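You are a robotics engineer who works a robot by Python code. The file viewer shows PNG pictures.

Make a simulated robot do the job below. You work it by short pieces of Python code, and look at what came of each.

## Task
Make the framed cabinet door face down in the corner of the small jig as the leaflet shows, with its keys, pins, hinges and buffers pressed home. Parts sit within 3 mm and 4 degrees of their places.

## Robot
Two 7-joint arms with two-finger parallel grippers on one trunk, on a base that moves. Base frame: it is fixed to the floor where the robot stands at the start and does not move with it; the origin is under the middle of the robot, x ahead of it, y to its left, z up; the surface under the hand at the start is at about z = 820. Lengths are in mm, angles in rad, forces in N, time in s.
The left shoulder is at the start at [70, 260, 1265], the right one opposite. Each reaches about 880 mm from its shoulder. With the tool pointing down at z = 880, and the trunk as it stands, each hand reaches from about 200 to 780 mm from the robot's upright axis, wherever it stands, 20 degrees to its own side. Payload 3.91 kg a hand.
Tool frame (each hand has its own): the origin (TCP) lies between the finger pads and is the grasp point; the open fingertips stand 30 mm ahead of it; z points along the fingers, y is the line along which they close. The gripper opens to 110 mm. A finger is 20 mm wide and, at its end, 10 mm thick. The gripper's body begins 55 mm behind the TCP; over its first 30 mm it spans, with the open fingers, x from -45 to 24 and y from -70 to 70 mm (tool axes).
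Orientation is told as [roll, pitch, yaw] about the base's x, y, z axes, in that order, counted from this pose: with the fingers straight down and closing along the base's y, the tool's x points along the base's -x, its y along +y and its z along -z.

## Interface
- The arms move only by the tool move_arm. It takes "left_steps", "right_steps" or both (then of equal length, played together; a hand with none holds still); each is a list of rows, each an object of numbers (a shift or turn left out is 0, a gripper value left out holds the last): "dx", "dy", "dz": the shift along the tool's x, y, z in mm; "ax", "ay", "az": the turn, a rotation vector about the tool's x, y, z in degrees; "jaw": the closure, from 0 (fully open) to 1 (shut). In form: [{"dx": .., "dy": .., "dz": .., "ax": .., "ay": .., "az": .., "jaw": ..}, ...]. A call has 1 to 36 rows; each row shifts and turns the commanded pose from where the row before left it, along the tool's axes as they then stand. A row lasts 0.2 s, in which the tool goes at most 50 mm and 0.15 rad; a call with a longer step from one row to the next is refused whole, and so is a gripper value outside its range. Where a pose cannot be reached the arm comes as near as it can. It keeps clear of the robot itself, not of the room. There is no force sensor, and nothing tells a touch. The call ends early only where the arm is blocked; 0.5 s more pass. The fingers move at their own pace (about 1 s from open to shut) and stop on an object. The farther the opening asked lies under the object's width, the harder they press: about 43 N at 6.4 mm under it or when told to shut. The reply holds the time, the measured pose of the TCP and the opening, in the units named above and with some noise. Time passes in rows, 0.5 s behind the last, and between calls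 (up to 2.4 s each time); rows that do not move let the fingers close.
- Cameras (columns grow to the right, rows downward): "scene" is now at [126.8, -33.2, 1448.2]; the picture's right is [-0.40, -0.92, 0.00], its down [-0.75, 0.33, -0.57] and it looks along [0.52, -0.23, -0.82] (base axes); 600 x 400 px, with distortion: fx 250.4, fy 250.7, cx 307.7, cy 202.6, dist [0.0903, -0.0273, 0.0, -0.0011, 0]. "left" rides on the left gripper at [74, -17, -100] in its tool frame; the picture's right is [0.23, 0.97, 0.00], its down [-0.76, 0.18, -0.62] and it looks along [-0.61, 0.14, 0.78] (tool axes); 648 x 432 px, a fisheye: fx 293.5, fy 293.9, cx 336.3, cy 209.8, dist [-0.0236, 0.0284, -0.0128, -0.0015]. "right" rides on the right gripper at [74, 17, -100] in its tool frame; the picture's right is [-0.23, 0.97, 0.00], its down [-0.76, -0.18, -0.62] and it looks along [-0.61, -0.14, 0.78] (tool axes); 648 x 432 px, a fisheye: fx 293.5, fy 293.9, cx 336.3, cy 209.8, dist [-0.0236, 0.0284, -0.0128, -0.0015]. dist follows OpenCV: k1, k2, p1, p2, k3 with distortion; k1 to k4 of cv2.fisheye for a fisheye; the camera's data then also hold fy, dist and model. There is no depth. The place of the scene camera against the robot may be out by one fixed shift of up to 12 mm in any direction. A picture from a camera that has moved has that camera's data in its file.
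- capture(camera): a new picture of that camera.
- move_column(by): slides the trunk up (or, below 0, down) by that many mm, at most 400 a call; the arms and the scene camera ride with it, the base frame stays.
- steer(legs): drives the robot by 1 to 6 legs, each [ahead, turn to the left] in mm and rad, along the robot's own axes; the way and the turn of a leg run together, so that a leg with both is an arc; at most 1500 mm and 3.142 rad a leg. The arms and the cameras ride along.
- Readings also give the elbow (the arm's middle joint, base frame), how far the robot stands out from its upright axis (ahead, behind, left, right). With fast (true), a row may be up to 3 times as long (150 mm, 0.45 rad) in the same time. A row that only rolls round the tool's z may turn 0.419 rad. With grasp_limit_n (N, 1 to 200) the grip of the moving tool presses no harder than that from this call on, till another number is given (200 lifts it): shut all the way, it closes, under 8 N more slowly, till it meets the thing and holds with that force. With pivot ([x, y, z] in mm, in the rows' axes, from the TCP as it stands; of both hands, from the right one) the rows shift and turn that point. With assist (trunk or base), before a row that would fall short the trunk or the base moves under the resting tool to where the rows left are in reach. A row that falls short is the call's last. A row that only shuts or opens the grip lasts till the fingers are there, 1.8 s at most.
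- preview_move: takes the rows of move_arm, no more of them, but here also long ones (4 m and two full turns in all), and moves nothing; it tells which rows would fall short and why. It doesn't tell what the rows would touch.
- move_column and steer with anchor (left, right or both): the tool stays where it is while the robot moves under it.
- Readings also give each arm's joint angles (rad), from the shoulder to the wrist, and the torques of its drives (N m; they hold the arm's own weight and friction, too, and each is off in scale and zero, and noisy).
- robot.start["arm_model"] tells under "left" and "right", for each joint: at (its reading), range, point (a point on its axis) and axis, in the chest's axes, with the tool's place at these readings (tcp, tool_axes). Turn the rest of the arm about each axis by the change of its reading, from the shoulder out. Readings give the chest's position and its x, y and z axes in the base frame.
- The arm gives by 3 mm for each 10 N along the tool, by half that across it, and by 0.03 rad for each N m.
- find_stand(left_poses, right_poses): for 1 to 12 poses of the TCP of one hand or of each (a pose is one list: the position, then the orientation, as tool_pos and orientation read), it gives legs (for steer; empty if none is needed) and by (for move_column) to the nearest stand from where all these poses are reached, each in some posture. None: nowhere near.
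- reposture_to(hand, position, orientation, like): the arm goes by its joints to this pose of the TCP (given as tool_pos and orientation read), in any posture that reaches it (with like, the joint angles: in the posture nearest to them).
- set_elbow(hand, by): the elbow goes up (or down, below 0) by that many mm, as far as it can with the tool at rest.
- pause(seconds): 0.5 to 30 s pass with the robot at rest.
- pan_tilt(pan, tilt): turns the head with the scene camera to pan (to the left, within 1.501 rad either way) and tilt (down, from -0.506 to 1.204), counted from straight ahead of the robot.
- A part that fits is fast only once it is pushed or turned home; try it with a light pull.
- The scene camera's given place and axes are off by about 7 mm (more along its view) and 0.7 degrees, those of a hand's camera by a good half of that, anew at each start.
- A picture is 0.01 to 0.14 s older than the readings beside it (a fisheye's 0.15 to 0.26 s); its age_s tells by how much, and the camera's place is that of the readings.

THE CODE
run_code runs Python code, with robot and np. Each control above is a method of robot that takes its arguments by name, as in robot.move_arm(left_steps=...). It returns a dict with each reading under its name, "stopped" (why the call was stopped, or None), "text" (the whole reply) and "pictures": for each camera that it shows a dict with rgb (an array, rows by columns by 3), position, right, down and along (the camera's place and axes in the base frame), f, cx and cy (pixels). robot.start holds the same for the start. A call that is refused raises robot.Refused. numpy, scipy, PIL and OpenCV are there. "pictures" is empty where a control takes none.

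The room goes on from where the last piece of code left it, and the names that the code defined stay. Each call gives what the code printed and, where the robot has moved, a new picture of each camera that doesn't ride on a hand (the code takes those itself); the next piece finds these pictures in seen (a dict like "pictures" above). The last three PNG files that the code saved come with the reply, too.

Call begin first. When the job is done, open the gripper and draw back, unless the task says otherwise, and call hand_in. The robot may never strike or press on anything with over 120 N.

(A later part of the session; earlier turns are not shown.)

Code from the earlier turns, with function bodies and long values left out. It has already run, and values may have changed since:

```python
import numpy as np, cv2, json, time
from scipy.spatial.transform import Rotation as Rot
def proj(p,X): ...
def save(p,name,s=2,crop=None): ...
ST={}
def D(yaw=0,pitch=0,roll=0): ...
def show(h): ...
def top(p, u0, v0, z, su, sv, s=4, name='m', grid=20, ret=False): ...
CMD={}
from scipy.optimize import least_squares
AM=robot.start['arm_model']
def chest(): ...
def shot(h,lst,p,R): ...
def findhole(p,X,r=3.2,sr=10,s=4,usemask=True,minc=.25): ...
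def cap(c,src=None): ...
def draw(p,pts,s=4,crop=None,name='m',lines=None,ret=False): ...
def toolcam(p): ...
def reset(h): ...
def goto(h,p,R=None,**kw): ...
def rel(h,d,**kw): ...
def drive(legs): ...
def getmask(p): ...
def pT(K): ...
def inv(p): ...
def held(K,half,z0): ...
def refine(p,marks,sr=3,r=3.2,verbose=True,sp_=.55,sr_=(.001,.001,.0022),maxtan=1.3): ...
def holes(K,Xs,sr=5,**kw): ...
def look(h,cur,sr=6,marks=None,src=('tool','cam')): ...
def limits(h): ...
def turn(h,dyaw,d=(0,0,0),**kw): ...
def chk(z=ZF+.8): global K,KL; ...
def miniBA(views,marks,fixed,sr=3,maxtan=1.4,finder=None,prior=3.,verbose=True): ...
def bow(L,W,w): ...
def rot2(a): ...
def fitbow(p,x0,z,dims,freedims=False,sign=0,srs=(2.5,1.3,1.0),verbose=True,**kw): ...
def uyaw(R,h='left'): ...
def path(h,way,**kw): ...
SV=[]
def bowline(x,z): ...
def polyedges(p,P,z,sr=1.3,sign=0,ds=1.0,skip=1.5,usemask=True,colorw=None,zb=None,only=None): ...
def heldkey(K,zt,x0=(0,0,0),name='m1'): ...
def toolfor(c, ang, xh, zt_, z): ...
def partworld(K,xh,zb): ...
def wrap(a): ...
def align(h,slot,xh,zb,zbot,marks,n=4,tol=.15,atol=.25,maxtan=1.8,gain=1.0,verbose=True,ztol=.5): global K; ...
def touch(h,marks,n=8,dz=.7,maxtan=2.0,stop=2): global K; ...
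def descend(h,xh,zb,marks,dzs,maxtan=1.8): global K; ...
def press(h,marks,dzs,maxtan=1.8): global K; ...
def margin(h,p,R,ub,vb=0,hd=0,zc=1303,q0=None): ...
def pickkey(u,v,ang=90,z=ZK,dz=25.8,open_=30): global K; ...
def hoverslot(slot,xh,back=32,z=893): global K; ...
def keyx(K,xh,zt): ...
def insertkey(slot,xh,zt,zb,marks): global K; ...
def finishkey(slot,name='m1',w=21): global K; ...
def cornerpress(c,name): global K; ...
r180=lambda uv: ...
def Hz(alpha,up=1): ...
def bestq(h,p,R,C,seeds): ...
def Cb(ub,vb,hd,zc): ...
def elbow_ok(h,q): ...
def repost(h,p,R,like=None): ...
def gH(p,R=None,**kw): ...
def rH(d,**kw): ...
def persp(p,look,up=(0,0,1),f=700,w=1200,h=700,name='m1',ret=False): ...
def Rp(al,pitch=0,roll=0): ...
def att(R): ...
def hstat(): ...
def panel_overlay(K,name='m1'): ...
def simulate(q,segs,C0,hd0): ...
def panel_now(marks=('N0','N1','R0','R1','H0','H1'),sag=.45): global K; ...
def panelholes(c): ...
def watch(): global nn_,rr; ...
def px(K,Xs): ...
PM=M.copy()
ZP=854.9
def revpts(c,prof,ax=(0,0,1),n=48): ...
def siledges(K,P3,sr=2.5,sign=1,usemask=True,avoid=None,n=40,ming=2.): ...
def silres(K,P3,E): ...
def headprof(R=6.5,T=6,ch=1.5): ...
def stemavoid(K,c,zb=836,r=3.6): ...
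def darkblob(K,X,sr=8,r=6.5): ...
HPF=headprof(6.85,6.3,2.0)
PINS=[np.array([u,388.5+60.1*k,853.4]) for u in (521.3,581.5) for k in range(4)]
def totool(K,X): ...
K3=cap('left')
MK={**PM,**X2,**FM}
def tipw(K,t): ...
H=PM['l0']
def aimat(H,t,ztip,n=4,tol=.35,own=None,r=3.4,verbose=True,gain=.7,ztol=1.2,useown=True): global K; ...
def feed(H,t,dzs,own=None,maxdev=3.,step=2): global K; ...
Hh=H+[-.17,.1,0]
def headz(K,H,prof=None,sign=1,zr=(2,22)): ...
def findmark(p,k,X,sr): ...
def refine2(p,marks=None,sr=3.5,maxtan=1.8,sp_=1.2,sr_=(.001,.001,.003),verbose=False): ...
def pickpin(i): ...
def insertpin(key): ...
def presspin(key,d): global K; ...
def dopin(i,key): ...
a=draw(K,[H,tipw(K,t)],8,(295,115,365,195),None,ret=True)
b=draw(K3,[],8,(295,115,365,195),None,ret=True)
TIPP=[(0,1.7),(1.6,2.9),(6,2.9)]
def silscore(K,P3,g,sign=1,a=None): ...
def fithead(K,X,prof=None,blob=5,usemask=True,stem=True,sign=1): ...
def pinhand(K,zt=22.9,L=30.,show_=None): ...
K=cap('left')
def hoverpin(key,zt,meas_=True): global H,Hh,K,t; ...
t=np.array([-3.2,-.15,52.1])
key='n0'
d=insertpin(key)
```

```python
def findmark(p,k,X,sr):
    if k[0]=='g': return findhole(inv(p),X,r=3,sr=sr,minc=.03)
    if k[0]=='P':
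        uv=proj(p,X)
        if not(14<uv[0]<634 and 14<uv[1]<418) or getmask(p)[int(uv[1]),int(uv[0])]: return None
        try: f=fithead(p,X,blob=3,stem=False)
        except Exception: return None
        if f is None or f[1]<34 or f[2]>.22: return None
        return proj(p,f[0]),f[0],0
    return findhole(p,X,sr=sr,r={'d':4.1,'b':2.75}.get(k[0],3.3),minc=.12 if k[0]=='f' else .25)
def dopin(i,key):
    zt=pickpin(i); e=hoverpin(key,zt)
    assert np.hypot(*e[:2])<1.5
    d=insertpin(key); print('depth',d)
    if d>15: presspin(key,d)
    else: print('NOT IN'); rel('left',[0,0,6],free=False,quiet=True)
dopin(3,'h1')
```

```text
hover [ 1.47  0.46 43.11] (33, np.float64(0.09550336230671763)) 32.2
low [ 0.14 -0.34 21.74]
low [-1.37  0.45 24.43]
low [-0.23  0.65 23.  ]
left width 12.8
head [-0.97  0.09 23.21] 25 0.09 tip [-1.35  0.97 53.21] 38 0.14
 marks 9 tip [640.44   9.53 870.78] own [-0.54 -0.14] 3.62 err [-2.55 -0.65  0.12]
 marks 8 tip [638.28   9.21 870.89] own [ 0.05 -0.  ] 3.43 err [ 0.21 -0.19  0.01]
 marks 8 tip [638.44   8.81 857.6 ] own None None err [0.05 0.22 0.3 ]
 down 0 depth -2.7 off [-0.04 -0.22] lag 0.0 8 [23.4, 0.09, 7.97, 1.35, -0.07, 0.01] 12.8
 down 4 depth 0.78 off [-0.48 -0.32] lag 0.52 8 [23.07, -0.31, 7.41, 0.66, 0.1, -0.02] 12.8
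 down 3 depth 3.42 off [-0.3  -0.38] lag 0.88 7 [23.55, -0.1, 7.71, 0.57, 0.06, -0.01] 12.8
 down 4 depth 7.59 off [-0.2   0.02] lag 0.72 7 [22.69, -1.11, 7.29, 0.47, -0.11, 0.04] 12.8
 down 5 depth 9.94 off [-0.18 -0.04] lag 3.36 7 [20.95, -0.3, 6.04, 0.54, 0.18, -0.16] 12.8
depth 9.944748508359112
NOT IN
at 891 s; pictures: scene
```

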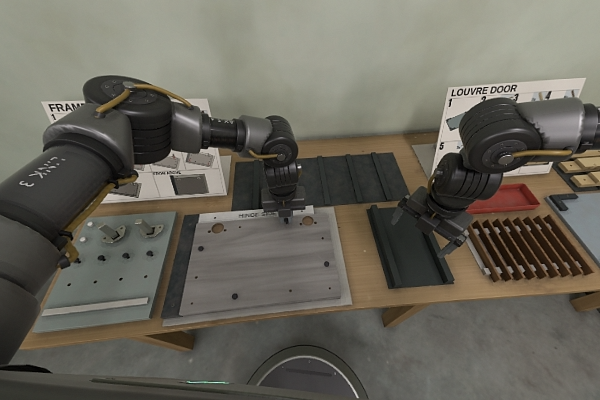

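```python
key='h1'
ok=feed(Hh,t,[0,6,3,3,2],own=key,maxdev=7.5); d=ZP-tipw(K,t)[2]; print(d)
if d>15: presspin(key,d)
def insertpin(key):
    rel('left',[0,0,-13],free=False,quiet=True,tail=2,step=5)
    aimat(Hh,t,ZP+3,own=key,useown=False,tol=.45,n=4)
    ok=feed(Hh,t,[0,4,3,3],own=key,maxdev=2.8)
    if ok: ok=feed(Hh,t,[0,6,3,3,2],own=key,maxdev=5.2)
    d=ZP-tipw(K,t)[2]; return d
```

```text
down 0 depth 7.92 off [-0.07 -0.07] lag 0.0 7 [23.5, 0.36, 7.44, 0.94, 0.1, 0.01] 12.8
 down 6 depth 10.01 off [ 0.18 -0.17] lag 3.91 7 [19.97, -0.65, 5.77, 1.18, 0.07, 0.35] 12.8
 down 3 depth 13.8 off [ 0.11 -0.35] lag 3.11 6 [21.39, -0.18, 6.93, 0.93, 0.24, -0.08] 12.8
 down 3 depth 15.55 off [ 0.18 -0.26] lag 4.37 6 [20.5, -0.89, 6.16, 1.59, 0.22, 0.33] 12.8
 down 2 depth 16.5 off [ 0.15 -0.48] lag 5.41 6 [20.01, -0.12, 5.18, 0.75, 0.26, -0.04] 12.8
16.504572647995474
left width 29.8
head [638.49   9.18 868.77] 37 0.12
left width 0.2
 marks 8 tip [639.29   9.54 878.95] own None None err [-0.8  -0.51 -7.18]
 marks 7 tip [638.83   9.34 871.99] own None None err [-0.34 -0.32 -0.22]
 down 0 depth -17.09 off [0.34 0.32] lag 0.0 7 [23.85, 0.03, 7.99, 1.01, -0.1, -0.01] 0.2
 down 5 depth -13.95 off [ 0.23 -0.06] lag 1.86 7 [23.27, -0.6, 7.18, 1.53, -0.04, 0.1] 0.2
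 down 4 depth -13.74 off [-0.06 -0.51] lag 5.65 7 [19.6, -0.98, 5.64, 1.44, 0.08, 0.29] 0.2
 down 7.8700000000000045 depth -7.37 off [ 0.21 -0.68] lag 7.15 6 [17.98, -0.18, 5.32, 0.19, 0.43, -0.13] 0.2
 down 0 depth -7.37 off [ 0.21 -0.68] lag 0.0 6 [17.98, -0.18, 5.32, 0.19, 0.43, -0.13] 0.2
 down 2 depth -6.22 off [ 0.16 -0.64] lag 0.85 6 [16.88, -0.69, 4.56, 1.54, 0.55, 0.23] 0.2
 down 1.5 depth -6.16 off [ 0.17 -0.57] lag 2.29 6 [16.68, 0.03, 3.71, 0.64, 0.55, -0.03] 0.2
 down 1.5 depth -6.11 off [ 0.16 -0.54] lag 3.74 6 [14.54, -0.59, 3.6, 0.53, 0.38, 0.15] 0.2
left width 32.1
FINAL h1 [638.57   8.85 861.55] 40 0.12 above panel 6.65
at 906 s; pictures: scene, a.png
```

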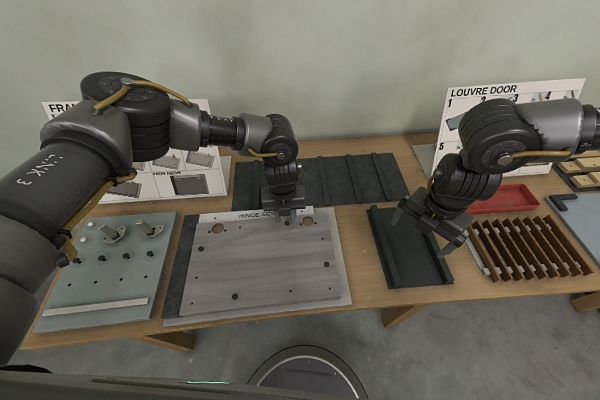

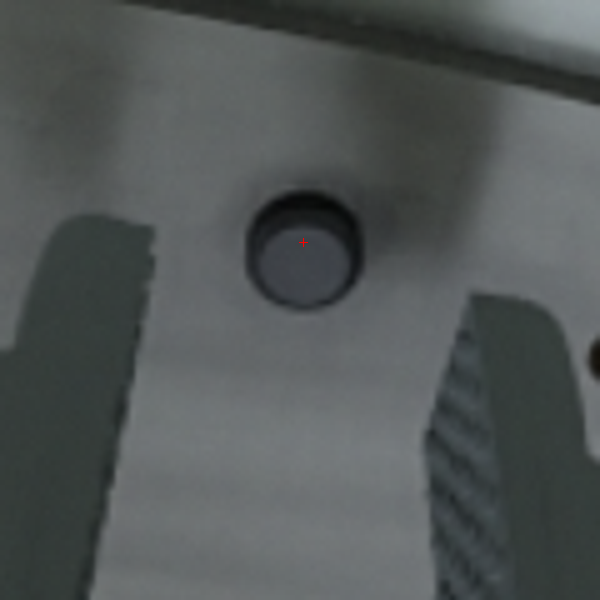

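```python
dopin(4,'h0')
```

```text
hover [-1.04  1.04 43.48] (33, np.float64(0.09964378138350852)) 32.1
low [-0.5  -0.37 22.49]
low [-0.7  -0.78 22.67]
low [ 0.57  0.51 21.8 ]
left width 12.7
head [ 0.76  0.07 22.22] 25 0.09 tip [ 0.1   0.74 52.22] 38 0.05
 marks 10 tip [640.42 148.6  872.04] own [-0.24 -0.05] 3.52 err [-2.2   0.24 -1.14]
 marks 10 tip [638.8  149.02 870.47] own [-0.06  0.09] 3.43 err [-0.41 -0.03  0.43]
 marks 9 tip [638.57 149.35 857.41] own None None err [-0.18 -0.36  0.49]
 down 0 depth -2.51 off [0.19 0.36] lag 0.0 9 [21.65, 0.91, 7.8, 1.9, -0.08, 0.05] 12.7
 down 4 depth 0.73 off [-0.47  0.38] lag 0.76 9 [20.86, 0.29, 7.88, 1.15, 0.2, 0.12] 12.7
 down 3 depth 4.02 off [-0.08  0.24] lag 0.47 9 [21.81, 0.85, 7.64, 1.6, 0.05, 0.15] 12.7
 down 3 depth 6.64 off [ 0.13 -0.08] lag 0.85 9 [21.75, 1.45, 7.71, 1.86, -0.04, -0.04] 12.7
 down 0 depth 6.64 off [ 0.13 -0.08] lag 0.0 9 [21.75, 1.45, 7.71, 1.86, -0.04, -0.04] 12.7
 down 6 depth 11.14 off [ 0.08 -0.11] lag 1.5 9 [19.39, 1.37, 6.51, 1.26, 0.09, 0.12] 12.7
 down 3 depth 14.59 off [ 0.1 -0.2] lag 1.05 9 [20.63, -0.05, 6.6, 0.93, 0.11, -0.05] 12.7
 down 3 depth 15.45 off [ 0.13 -0.16] lag 3.19 9 [19.35, 0.26, 6.03, 1.18, 0.35, -0.08] 12.7
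 down 2 depth 16.16 off [ 0.14 -0.36] lag 4.48 8 [18.27, 0.74, 6.09, 1.26, 0.38, -0.22] 12.7
depth 16.157548912223547
left width 29.8
head [638.43 149.07 868.49] 37 0.15
left width 0.1
 marks 9 tip [637.62 149.86 878.85] own None None err [ 0.77 -0.88 -7.36]
 marks 9 tip [637.46 148.9  872.04] own None None err [ 0.93  0.09 -0.55]
 down 0 depth -17.13 off [-0.93 -0.09] lag 0.0 9 [21.27, 1.37, 7.53, 1.39, 0.07, -0.02] 0.1
 down 5 depth -13.52 off [-0.34 -0.23] lag 1.39 9 [20.67, 2.41, 6.27, 1.09, -0.34, 0.03] 0.1
 down 4 depth -13.13 off [-0.65 -0.52] lag 5.0 9 [17.17, 1.55, 4.46, 0.63, -0.14, 0.0] 0.1
 down 7.590000000000032 depth -5.93 off [-0.48 -0.65] lag 5.38 8 [16.7, 1.22, 4.69, 0.82, 0.02, -0.22] 0.1
 down 0 depth -5.93 off [-0.48 -0.65] lag 0.0 8 [16.7, 1.22, 4.69, 0.82, 0.02, -0.22] 0.1
 down 2 depth -5.88 off [-0.5  -0.65] lag 1.95 8 [15.51, 0.76, 4.39, 0.89, 0.13, -0.23] 0.1
 down 1.5 depth -5.84 off [-0.51 -0.64] lag 3.41 8 [14.19, 0.38, 3.62, 0.42, 0.23, -0.13] 0.1
 down 1.5 depth -5.77 off [-0.54 -0.63] lag 4.84 8 [13.4, 0.59, 2.57, 0.3, 0.39, -0.18] 0.1
left width 31.8
FINAL h0 [638.44 148.78 861.19] 40 0.11 above panel 6.29
at 937 s; pictures: scene, a.png
```

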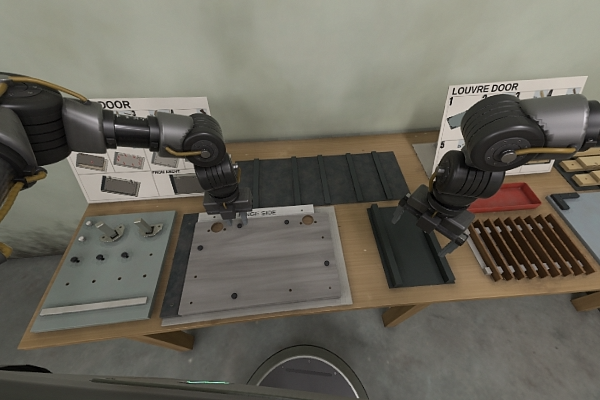

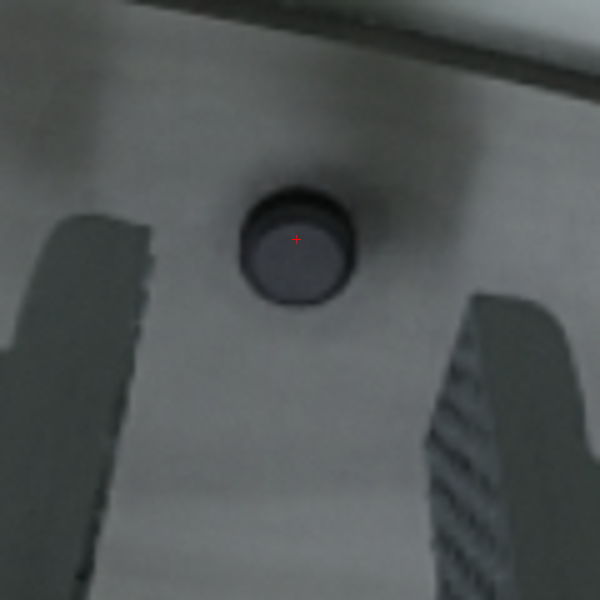

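```python
dopin(5,'r0')
```

```text
hover [-0.66 -0.84 43.83] (32, np.float64(0.10138421480401891)) 31.8
low [ 0.36 -0.15 21.35]
low [-0.47  0.41 22.78]
left width 13.0
head [-0.8   0.07 23.13] 25 0.11 tip [-1.29  0.55 53.13] 38 0.14
 marks 3 tip [580.51 -92.83 870.03] own [-1.28 -0.21] 3.91 err [-2.46 -0.55  0.87]
 marks 3 tip [578.17 -94.12 869.8 ] own [0.03 0.03] 3.42 err [-0.09  0.78  1.1 ]
 marks 3 tip [577.34 -93.45 870.77] own [ 0.05 -0.02] 3.45 err [0.76 0.06 0.13]
 marks 3 tip [577.53 -93.62 870.48] own [ 0.05 -0.07] 3.43 err [0.58 0.17 0.42]
 marks 3 tip [577.4  -93.55 857.59] own None None err [0.71 0.11 0.31]
 marks 3 tip [577.55 -93.67 857.19] own None None err [0.56 0.22 0.71]
 marks 3 tip [578.86 -92.95 858.22] own None None err [-0.76 -0.5  -0.32]
 marks 3 tip [578.03 -92.92 858.04] own None None err [ 0.07 -0.52 -0.14]
 marks 3 tip [578.09 -93.97 857.62] own None None err [0.02 0.52 0.28]
 down 0 depth -2.72 off [-0.02 -0.52] lag 0.0 3 [22.21, -2.03, 7.57, 1.43, 0.08, -0.05] 13.0
 down 4 depth 1.32 off [-0.44 -0.72] lag -0.05 3 [22.37, -1.31, 7.49, 0.87, -0.01, 0.05] 13.0
 down 3 depth 3.76 off [-0.6  -0.42] lag 0.52 3 [21.46, -2.68, 7.96, 1.2, 0.3, 0.26] 13.0
 down 3 depth 7.41 off [-0.45 -0.44] lag -0.13 3 [22.1, -1.95, 7.67, 1.37, 0.21, 0.0] 13.0
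 down 0 depth 7.4 off [-0.44 -0.45] lag 0.0 3 [22.1, -1.95, 7.67, 1.37, 0.21, 0.0] 13.0
 down 6 depth 11.76 off [-0.42 -0.45] lag 1.64 3 [20.92, -1.83, 6.69, 1.06, 0.47, -0.24] 13.0
 down 3 depth 14.35 off [-0.34 -0.52] lag 2.05 3 [20.13, -2.54, 6.97, 0.75, 0.29, 0.09] 13.0
 down 3 depth 16.04 off [-0.36 -0.52] lag 3.36 3 [18.1, -2.26, 6.2, 1.87, 0.29, 0.47] 13.0
 down 2 depth 16.83 off [-0.4 -0.6] lag 4.57 3 [16.75, -2.19, 4.85, 1.97, 0.27, 0.51] 13.0
depth 16.828893191070165
left width 29.9
head [578.09 -93.46 868.94] 35 0.13
left width 0.2
 marks 3 tip [578.92 -92.51 879.03] own None None err [-0.82 -0.93 -7.09]
 marks 3 tip [577.77 -93.55 873.28] own None None err [ 0.34  0.11 -1.34]
 down 0 depth -18.39 off [-0.34 -0.1 ] lag 0.0 3 [21.68, -2.07, 7.55, 0.36, 0.07, 0.09] 0.2
 down 5 depth -13.44 off [ 0.22 -0.55] lag 0.05 3 [21.95, -2.41, 7.09, 1.54, 0.13, 0.36] 0.2
 down 4 depth -13.46 off [ 0.31 -0.84] lag 4.07 2 [17.64, -2.48, 5.04, 1.63, 0.31, 0.5] 0.2
 down 8.040000000000077 depth -6.33 off [ 0.42 -0.74] lag 4.98 3 [16.16, -2.62, 5.16, 1.94, 0.53, 0.62] 0.2
 down 0 depth -6.32 off [ 0.42 -0.74] lag 0.0 3 [16.16, -2.62, 5.16, 1.94, 0.53, 0.62] 0.2
 down 2 depth -6.31 off [ 0.42 -0.75] lag 1.99 3 [14.26, -2.6, 4.26, 1.78, 0.66, 0.57] 0.2
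 down 1.5 depth -6.28 off [ 0.45 -0.76] lag 3.45 3 [13.63, -2.76, 3.88, 1.33, 0.69, 0.55] 0.2
 down 1.5 depth -6.29 off [ 0.5  -0.77] lag 4.97 3 [12.25, -0.69, 3.01, 1.28, 0.29, 0.57] 0.2
left width 31.9
FINAL r0 [578.17 -93.61 861.26] 40 0.11 above panel 6.36
at 974 s; pictures: scene, a.png
```

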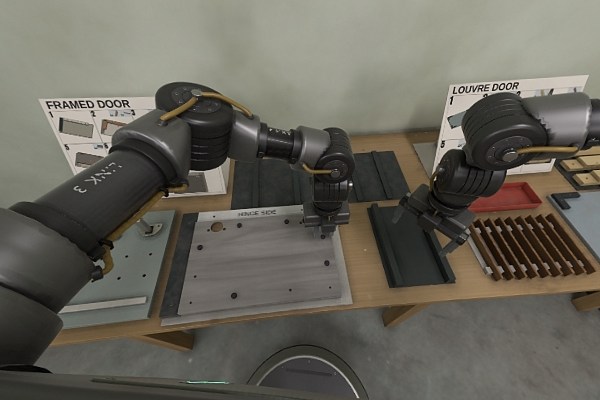

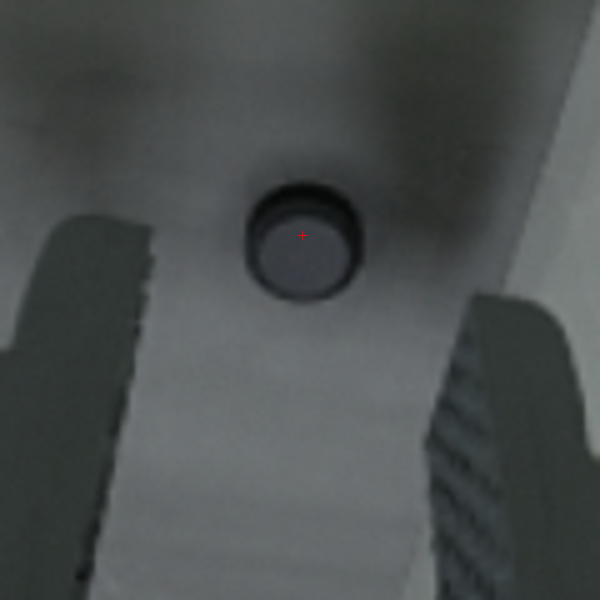

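```python
dopin(6,'n1')
```

```text
hover [-0.26  0.81 43.58] (33, np.float64(0.08881880158215143)) 31.9
low [-0.36 -0.1  23.  ]
left width 12.8
head [-0.82  0.1  22.7 ] 25 0.11 tip [-1.23  0.21 52.7 ] 38 0.09
 marks 4 tip [441.27  11.43 869.9 ] own [-1.54  0.15] 4.06 err [-3.45 -2.21  1.  ]
 marks 4 tip [436.72   8.53 870.25] own [ 0.12 -0.01] 3.49 err [1.22 0.68 0.65]
 marks 4 tip [437.72   8.23 870.17] own [0.18 0.03] 3.47 err [0.28 1.02 0.73]
 marks 4 tip [437.2    9.31 871.  ] own [ 0.04 -0.05] 3.41 err [ 0.66 -0.14 -0.1 ]
 marks 4 tip [437.68   9.12 858.36] own None None err [ 0.18  0.06 -0.46]
 down 0 depth -3.46 off [-0.18 -0.05] lag 0.0 4 [18.36, -0.75, 6.97, 2.39, 0.05, -0.02] 12.8
 down 4 depth 0.12 off [-0.94  0.59] lag 0.43 4 [17.81, -0.23, 6.94, 2.38, 0.09, 0.16] 12.8
 down 3 depth 3.12 off [-0.54  0.13] lag 0.42 3 [18.58, -0.74, 6.77, 2.76, -0.07, 0.16] 12.8
 down 3 depth 6.86 off [-1.04  0.22] lag -0.31 3 [18.27, -0.98, 6.45, 2.52, -0.24, 0.3] 12.8
 down 0 depth 6.86 off [-1.05  0.22] lag 0.0 3 [18.27, -0.98, 6.45, 2.52, -0.24, 0.3] 12.8
 down 6 depth 11.76 off [-1.01  0.02] lag 1.1 3 [16.69, -0.96, 5.85, 2.57, 0.03, 0.2] 12.8
 down 3 depth 14.42 off [-1.01 -0.02] lag 1.44 3 [16.62, -0.87, 5.97, 2.26, 0.19, 0.17] 12.8
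 down 3 depth 16.88 off [-1.11 -0.13] lag 1.98 3 [16.13, -0.33, 4.88, 2.92, 0.02, 0.59] 12.8
 down 2 depth 17.35 off [-1.01  0.01] lag 3.51 3 [14.58, -0.16, 4.33, 2.47, 0.18, 0.33] 12.8
depth 17.354513250364903
left width 29.6
head [437.77   9.04 868.58] 37 0.24
left width 0.0
 marks 4 tip [438.48   9.55 877.45] own None None err [-0.62 -0.38 -5.87]
 marks 3 tip [437.36   9.55 872.37] own None None err [ 0.5  -0.38 -0.79]
 down 0 depth -17.47 off [-0.5   0.38] lag 0.0 3 [19.1, -1.35, 7.04, 2.74, -0.03, 0.15] 0.0
 down 5 depth -13.17 off [-0.82 -0.06] lag 0.7 3 [18.42, -0.08, 6.2, 2.88, 0.01, 0.11] 0.0
 down 4 depth -12.91 off [-0.54 -0.3 ] lag 4.44 3 [16.33, -0.94, 4.72, 1.94, 0.3, 0.14] 0.0
 down 7.680000000000064 depth -5.85 off [-0.36 -0.42] lag 5.06 3 [14.95, -0.53, 4.29, 0.8, 0.27, -0.28] 0.0
 down 0 depth -5.86 off [-0.36 -0.43] lag 0.0 3 [14.95, -0.53, 4.29, 0.8, 0.27, -0.28] 0.0
 down 2 depth -5.76 off [-0.39 -0.14] lag 1.9 3 [13.86, 0.07, 3.37, 1.66, 0.31, 0.21] 0.0
 down 1.5 depth -5.69 off [-0.39 -0.16] lag 3.33 3 [13.69, -0.35, 2.44, 0.46, 0.11, -0.07] 0.0
 down 1.5 depth -5.07 off [-1.23 -0.74] lag 4.21 2 [12.15, -1.61, 2.31, 0.12, 0.62, -0.33] 0.0
left width 32.2
FINAL n1 [437.92   8.81 860.86] 40 0.13 above panel 5.96
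at 1008 s; pictures: scene, a.png
```

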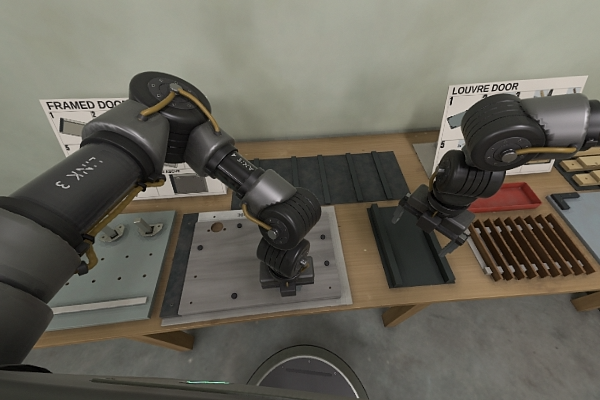

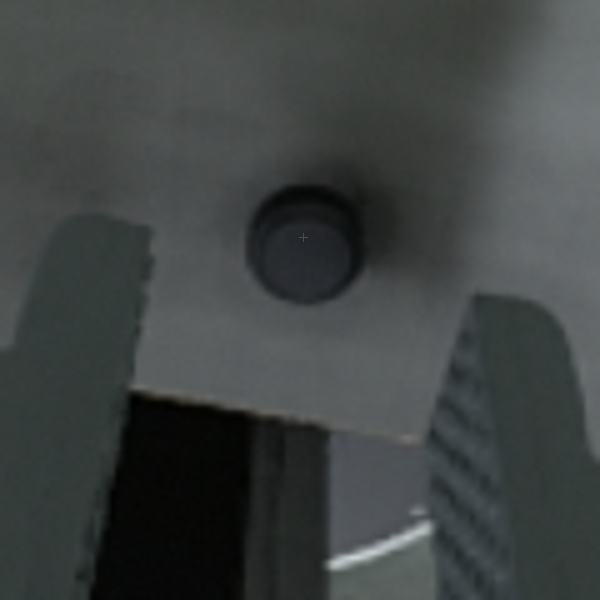

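```python
dopin(7,'l1')
```

```text
hover [-1.51 -0.46 45.2 ] (32, np.float64(0.11981757222993802)) 32.2
low [ 0.42  1.11 21.3 ]
low [ 0.49  0.76 21.77]
low [ 0.1  -0.15 22.64]
left width 12.8
head [-0.69  0.04 23.05] 25 0.12 tip [-1.18 -0.01 53.05] 38 0.08
 marks 3 tip [499.52 252.69 869.67] own [-0.8   0.19] 3.6 err [-2.17 -1.28  1.23]
 marks 2 tip [497.76 250.86 871.74] own [-0.14  0.32] 3.41 err [ 0.26  0.69 -0.84]
 marks 2 tip [497.81 250.74 871.69] own [-0.14  0.34] 3.4 err [ 0.21  0.82 -0.79]
 marks 2 tip [497.23 252.1  871.26] own [-0.03  0.24] 3.38 err [ 0.89 -0.64 -0.36]
 marks 1 tip [497.16 252.34 858.91] own None None err [ 0.96 -0.88 -1.01]
 marks 1 tip [497.77 251.45 859.68] own None None err [ 0.35  0.02 -1.78]
 marks 1 tip [497.34 251.06 857.66] own None None err [0.78 0.4  0.24]
 marks 1 tip [497.25 250.98 857.69] own None None err [0.87 0.49 0.21]
 marks 1 tip [499.14 252.56 858.22] own None None err [-1.02 -1.09 -0.32]
 down 0 depth -3.31 off [1.02 1.1 ] lag 0.0 1 [15.43, 1.89, 6.63, 2.97, 0.06, 0.04] 12.8
 down 4 depth 0.92 off [0.99 0.64] lag -0.23 2 [15.19, 1.6, 5.91, 3.37, 0.05, 0.08] 12.8
 down 3 depth 3.1 off [ 0.46 -0.29] lag 0.58 2 [15.67, 2.13, 6.24, 2.16, 0.29, -0.34] 12.8
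 down 3 depth 6.79 off [-0.19  0.08] lag -0.1 1 [15.87, 1.46, 6.22, 3.05, 0.1, -0.46] 12.8
 down 0 depth 6.79 off [-0.2   0.09] lag 0.0 1 [15.87, 1.46, 6.22, 3.05, 0.1, -0.46] 12.8
 down 6 depth 10.11 off [ 0.45 -0.05] lag 2.68 2 [14.78, 2.99, 5.29, 1.96, -0.2, -0.32] 12.8
 down 3 depth 13.65 off [ 0.38 -0.11] lag 2.14 2 [15.62, 2.14, 5.41, 1.76, 0.29, -0.4] 12.8
 down 3 depth 15.93 off [ 0.39 -0.1 ] lag 2.86 2 [14.61, 1.59, 5.56, 1.69, 0.39, -0.38] 12.8
 down 2 depth 16.6 off [0.3  0.21] lag 4.19 1 [14.03, 1.39, 5.31, 1.55, 0.5, -0.4] 12.8
depth 16.595674426492792
left width 29.8
head [498.12 251.03 868.07] 36 0.1
left width 0.0
 marks 1 tip [498.81 251.6  878.83] own None None err [-0.69 -0.14 -7.76]
 marks 1 tip [498.27 251.72 871.89] own None None err [-0.15 -0.26 -0.82]
 down 0 depth -16.98 off [0.16 0.28] lag 0.0 1 [15.5, 2.54, 6.23, 2.91, 0.07, 0.2] 0.0
 down 5 depth -13.42 off [0.96 0.49] lag 1.43 1 [15.34, 1.94, 5.89, 3.14, 0.02, 0.04] 0.0
 down 4 depth -12.86 off [0.72 0.33] lag 4.88 1 [13.66, 1.2, 4.81, 1.48, 0.29, 0.07] 0.0
 down 7.170000000000073 depth -6.09 off [0.32 0.32] lag 5.28 1 [12.33, 1.31, 4.12, 1.98, 0.34, 0.09] 0.0
 down 0 depth -6.08 off [0.34 0.32] lag 0.0 1 [12.33, 1.31, 4.12, 1.98, 0.34, 0.09] 0.0
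 down 2 depth -4.72 off [0.32 0.16] lag 0.63 1 [12.73, 2.67, 3.73, 1.75, 0.1, -0.05] 0.0
 down 1.5 depth -5.47 off [0.71 0.54] lag 2.89 1 [10.98, -0.09, 3.46, 1.65, 0.61, 0.01] 0.0
 down 1.5 depth -4.95 off [0.19 0.3 ] lag 3.87 1 [9.8, 0.46, 2.72, 1.06, 0.79, 0.19] 0.0
left width 31.6
FINAL l1 [497.89 251.27 861.2 ] 40 0.19 above panel 6.3
at 1047 s; pictures: scene, a.png
```

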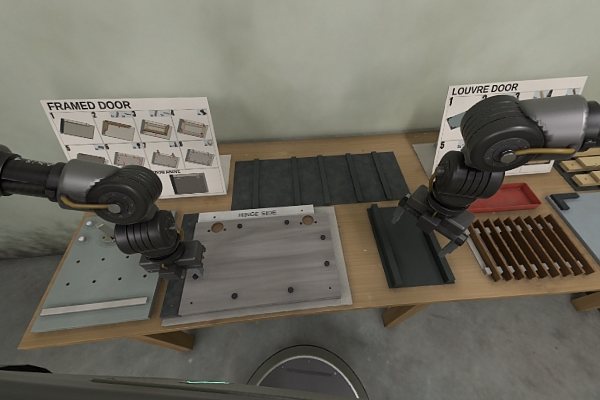

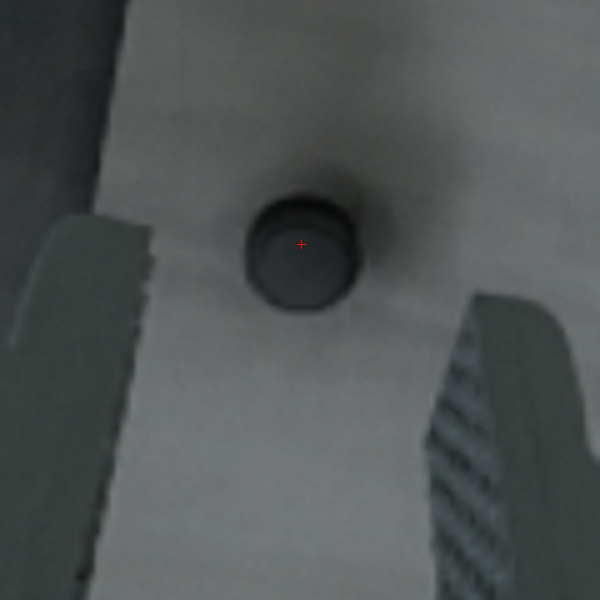

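```python
path('left',[((498,251,965),D(-180)),((620,330,975),D(-180))],jaw=110)
HV=[]
for p,y in [((650,330,975),-180),((660,400,975),-180),((660,490,975),-180),((620,450,965),-180),((660,480,975),-135),((660,440,975),-90),((650,380,975),-90)]:
    shot('left',HV,p,D(y)); print(limits('left').min().round(2),end=' ')
save(HV[1],'a',2); save(HV[5],'b',2)
top(HV[3],655,455,845,120,190,6,'c',grid=10)
```

```text
OFF [2.1 0.7 3.1] 0.4
0.26 OFF [ 0.1 -0.3  3.5] 0.3
0.27 0.29 0.3 0.26 0.21 0.2
at 1058 s; pictures: scene, a.png, b.png, c.png
```

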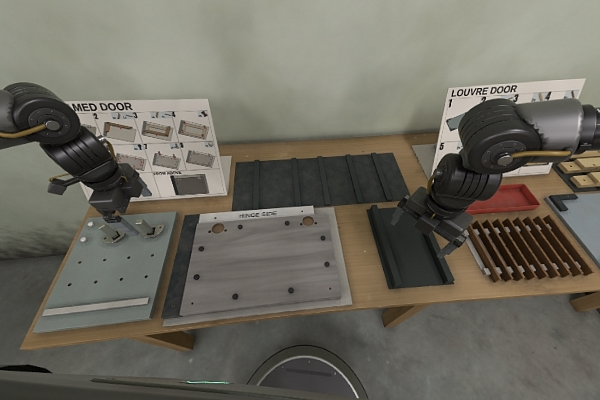

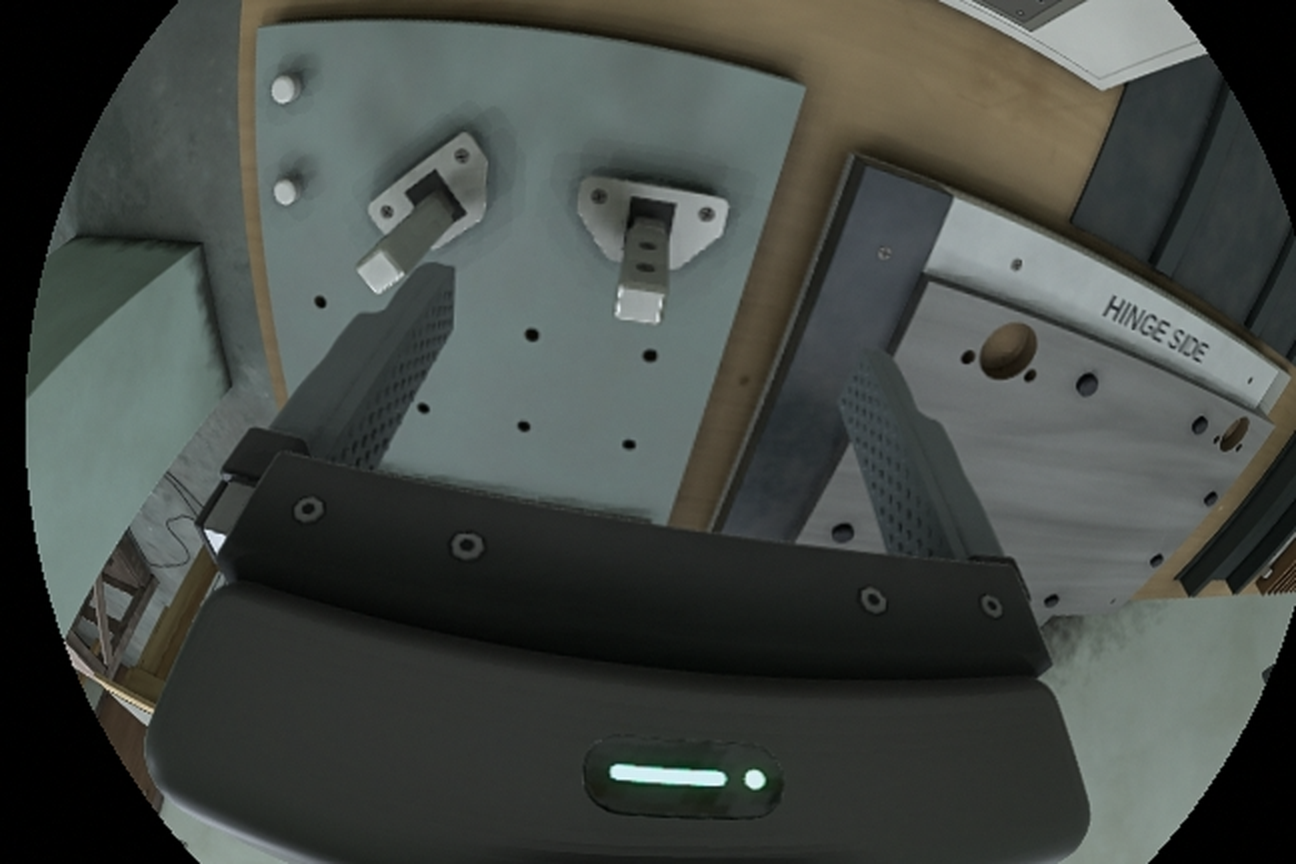

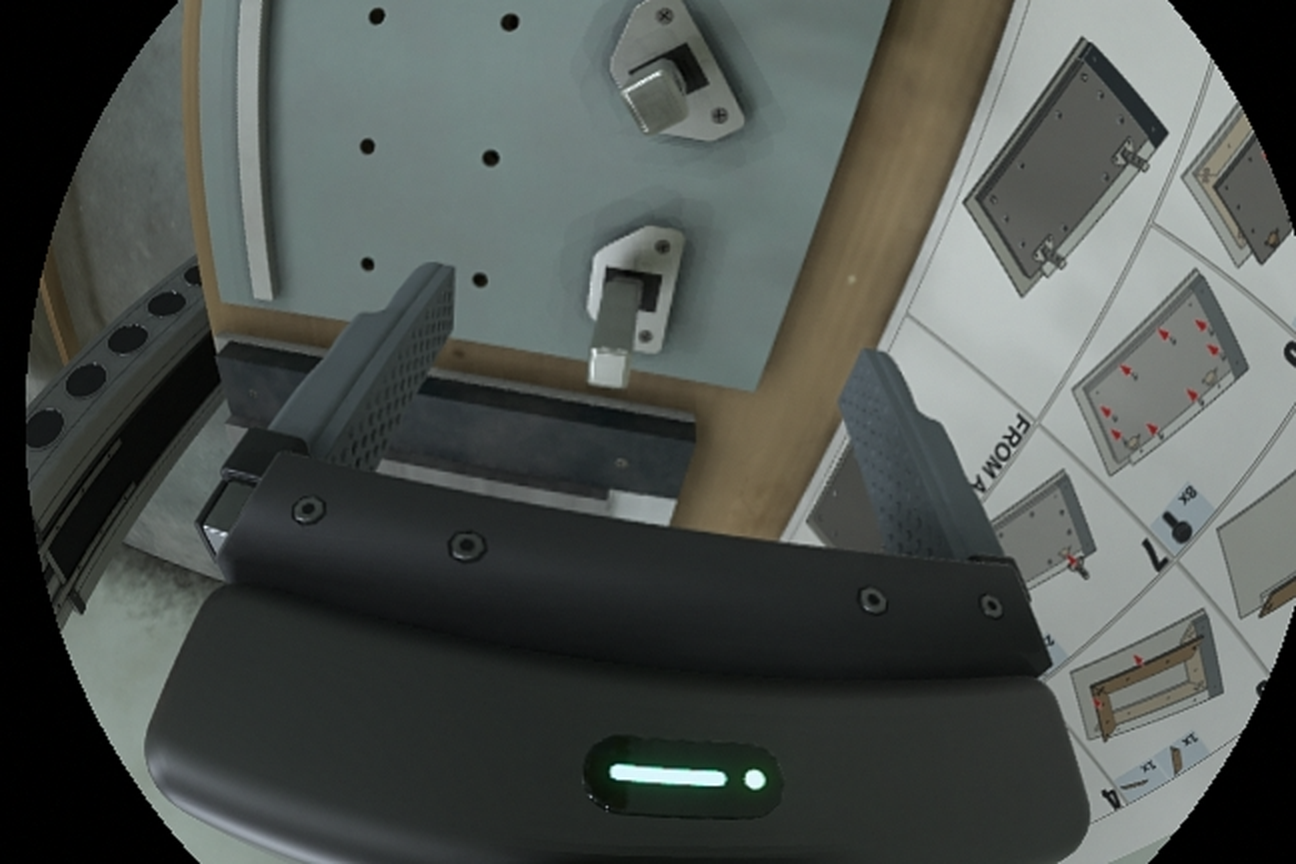

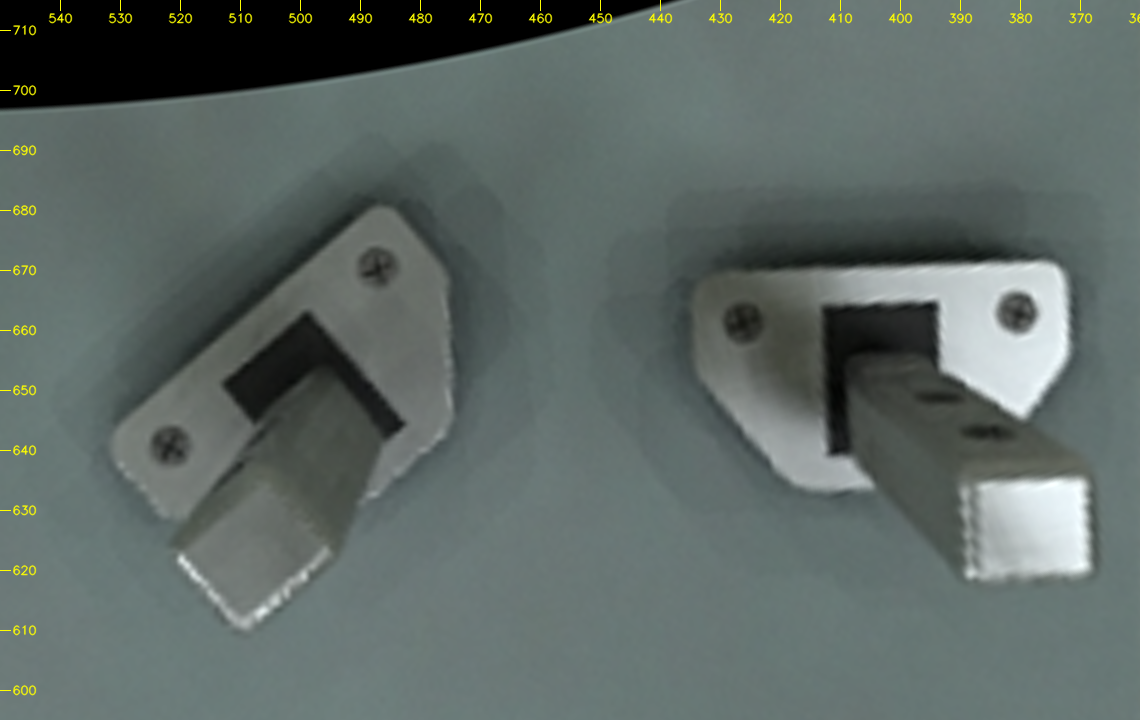

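```python
TM={'t%d'%i:np.r_[X[:2],835.5] for i,X in enumerate(PINS)}
HS={'sA0':np.array([661,426,845.]),'sA1':np.array([663,380.3,845.]),'sB0':np.array([640.7,521.5,845.]),'sB1':np.array([670.5,487,845.])}
def finder(p,k,X):
    if k[0]=='s': return findhole(p,X,r=3.3,sr=4,minc=.12)
    if k[0]=='t': return findhole(p,X,r=3.5,sr=4)
    return findmark(p,k,X,3.5)
allm={**MK,**TM,**HS}
M,HV2=miniBA(HV,allm,list(MK),finder=finder,maxtan=1.5)
ims=[persp(K_,(650,450,865),f=np.linalg.norm(K_['position']-np.array([650,450,865]))*6,w=1200,h=560,name=None,ret=True) for K_ in SV[:2]]
save(np.vstack(ims),'a',1)
```

```text
rms 0.13 96
t0 7 [523.38 388.33 836.15]
t1 6 [523.62 447.97 836.37]
t2 3 [523.93 507.5  836.72]
t3 3 [523.99 567.02 836.84]
t4 7 [583.01 388.22 836.05]
t5 6 [583.14 447.94 836.3 ]
t6 5 [583.23 507.5  836.44]
t7 5 [583.31 567.01 836.66]
sA0 7 [663.14 425.16 849.16]
sA1 7 [664.6  380.74 848.83]
sB0 5 [643.18 519.22 849.23]
sB1 6 [672.1  485.25 848.71]
at 1058 s; pictures: a.png
```

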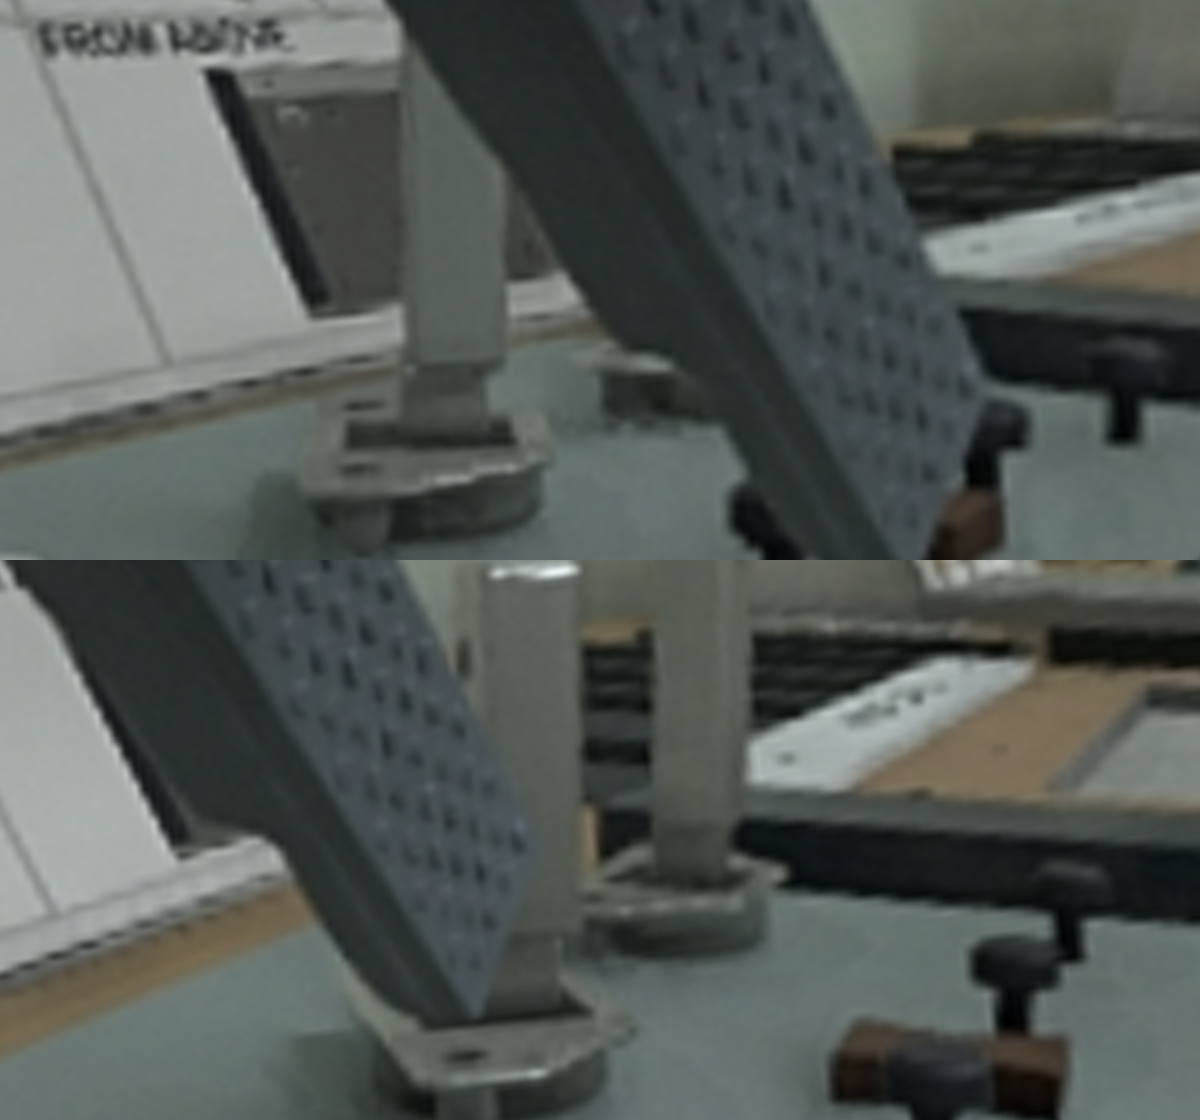

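```python
HS={k:M[k] for k in HS}; TM={k:M[k] for k in TM}
ims=[]
for zt in (911,914):
    ims.append(np.hstack([top(HV2[j],648,403,zt,40,40,7,None,10,ret=True) for j in (0,1,2,3,6)]))
save(np.vstack(ims),'a',1)
for p in [(637,214,895),(637,214,960),(637,-56,895),(637,-56,960),(560,200,990)]:
    print(p,[margin('left',np.array(p,float),D(y),107,0,-11,1331,q0=None) for y in (0,-90)], bestq('left',np.array(p,float),D(0),chest(),[np.array(ST['left_joint angles'])+[0,0,0,0,0,0,d] for d in (0,1,-1)]))
print(ST['left_joint angles'],AM['left']['range'])
```

```text
(637, 214, 895) [0.2, 0.4] (0.15, array([ 1.19041507,  0.73333938, -1.59269184,  1.66663388, -1.31607993, -0.30510037,  2.65871297]))
(637, 214, 960) [0.15, 0.4] (0.15, array([ 1.4295686 ,  0.75790222, -1.76121284,  1.81493499, -1.31600732, -0.16822561,  2.80686132]))
(637, -56, 895) [0.1, 0.4] (0.05, array([ 1.208117  ,  0.04235277, -1.55046631,  1.12283413, -1.41274489, -0.32696464,  2.81227531]))
(637, -56, 960) [0.0, 0.4] (-1, None)
(560, 200, 990) [-1, 0.3] (-1, None)
[1.492, 1.098, -1.812, 1.712, -1.269, -0.08, 0.798] [[-1.15192, 2.96706], [-0.40143, 2.56563], [-2.56563, 2.56563], [0.03491, 2.51327], [-1.46608, 1.46608], [-2.00713, 2.00713], [-3.00197, 3.00197]]
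at 1058 s; pictures: a.png
```

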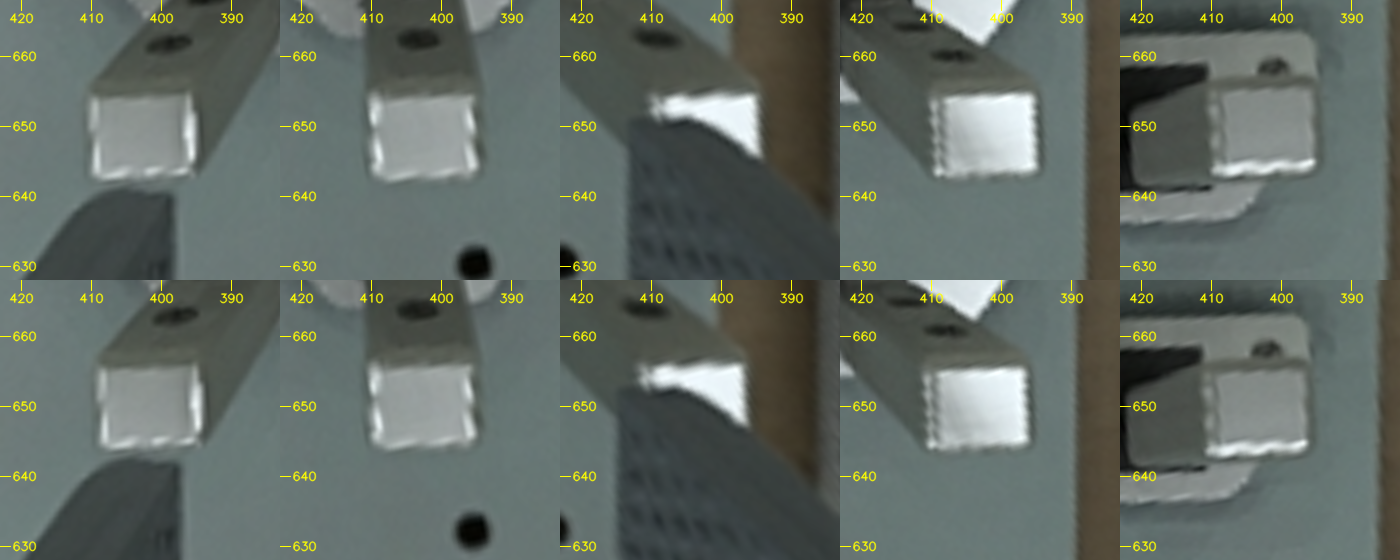

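```python
def mg(p,y,st):
    C=(np.array([st[0],st[1],st[3]]),Rot.from_euler('z',st[2],degrees=True).as_matrix())
    q0=np.array([1.4,.7,-1.7,1.7,-1.25,-.1,np.radians(y+180-st[2])*.8-.3])
    return bestq('left',np.array(p,float),D(y),C,[q0])[0]
for st in [(107,0,-11,1331),(107,0,0,1331),(130,0,5,1331),(130,-60,5,1331),(130,-100,10,1331),(130,-150,5,1331),(160,-100,10,1331),(150,-40,10,1331)]:
    print(st,'pick',[mg(p,y,st) for p,y in [((649,403,885),-180),((649,403,960),-180),((646,492,885),-140),((646,492,960),-140)]],'place',[mg(p,0,st) for p in [(647,214,890),(647,214,950),(647,-56,890),(647,-56,950)]])
```

```text
(107, 0, -11, 1331) pick [0.45, 0.3, 0.45, 0.3] place [0.3, 0.15, 0.15, 0.05]
(107, 0, 0, 1331) pick [0.45, 0.3, 0.45, 0.3] place [0.3, 0.3, 0.05, 0.15]
(130, 0, 5, 1331) pick [0.45, 0.3, 0.45, 0.3] place [0.3, 0.15, -1, 0.05]
(130, -60, 5, 1331) pick [0.45, 0.3, 0.45, 0.3] place [0.45, 0.3, 0.15, 0.15]
(130, -100, 10, 1331) pick [0.45, 0.3, 0.45, 0.3] place [0.45, 0.3, 0.15, 0.15]
(130, -150, 5, 1331) pick [0.45, 0.3, 0.3, 0.3] place [0.45, 0.3, 0.15, 0.15]
(160, -100, 10, 1331) pick [0.45, 0.3, 0.45, 0.3] place [0.45, 0.3, 0.15, 0.15]
(150, -40, 10, 1331) pick [0.45, 0.3, 0.45, 0.3] place [0.3, 0.3, 0.05, 0.05]
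at 1058 s; pictures: none, as the robot has not moved
```

```python
goto('left',(580,330,1000),D(-170))
def standto(u,v,hdg,back=130):
    c,Rc=chest(); hd=np.arctan2(Rc[1,0],Rc[0,0])
    p1=c[:2]-back*np.array([np.cos(hd),np.sin(hd)]); d=np.array([u,v])-p1; a=np.arctan2(d[1],d[0]); print(np.degrees(a),np.linalg.norm(d))
    drive([[-back,0],[0,float(a-hd)],[float(np.linalg.norm(d)),0],[0,float(np.radians(hdg)-a)]])
standto(130,-85,5)
show('left');show('right')
```

```text
-36.55361373818102 187.8853999678744
chest [ 132.4  -88.5 1341.5] [0.03 0.02 3.81] 
left [ 504.8  347.9 1000.2] [  -0.11    0.   -155.27] w 110.3 q [1.614, 1.11, -1.937, 2.084, -1.274, -0.143, -0.255] t 1066.1
right [ 587.6 -281.7 1008.4] [ -0.06   0.11 144.79] w 109.9 q [1.642, 0.567, -1.951, 2.061, -1.241, -0.108, 0.576] t 1066.1
at 1066 s; pictures: scene
```

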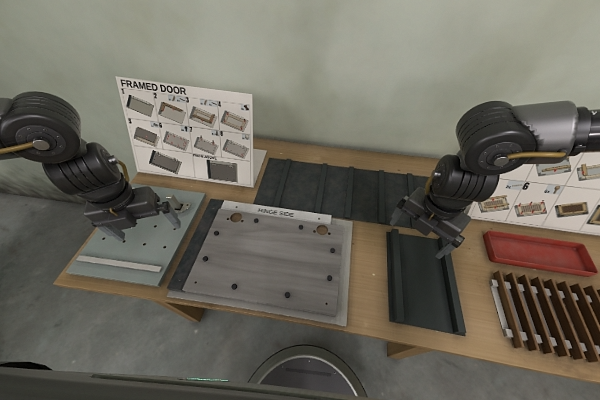

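```python
reset('right'); goto('right',(520,-400,1020),D(-200))
reset('left')
path('left',[((560,250,975),D(-120)),((620,100,965),D(-40)),((640,-56,955),D(0))],dry=True)
```

```text
22 every row is in reach
at 1067 s; pictures: scene
```

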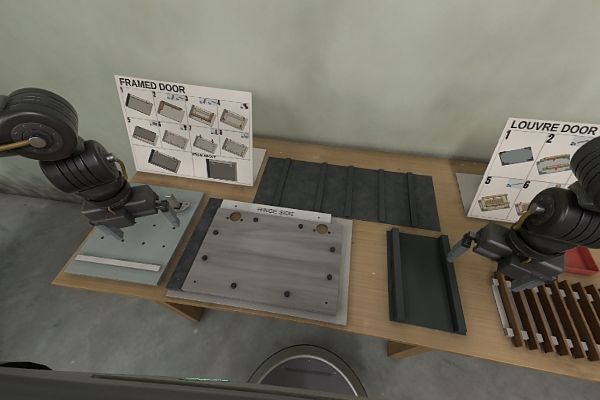

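```python
path('left',[((560,250,975),D(-120)),((620,100,965),D(-40)),((640,-56,955),D(0))],tail=2,jaw=110); print(limits('left'))
CV=[cap('left')]
shot('left',CV,(645,-56,915),D(0)); print(limits('left'))
save(CV[1],'a',2)
for K_ in CV: refine2(K_,verbose=True)
```

```text
[1.51806 0.35943 0.75963 1.18827 0.14708 1.94113 0.12397]
[1.58806 0.34043 0.72063 1.18309 0.21108 1.91813 0.20797]
refine ['d0', 'd1', 'd2', 'd3', 'f0', 'f1', 'g0', 'Pl0', 'Ph1', 'Ph0', 'Pr0'] [ 0.77 -0.95  0.14] [-0.9 -0.9 -0.5] res 0.44
refine ['d1', 'd2', 'd3', 'f1', 'Ph1', 'Ph0', 'Pr0'] [ 0.85  0.95 -0.79] [-1.  -0.6 -1.3] res 0.57
at 1073 s; pictures: scene, a.png
```

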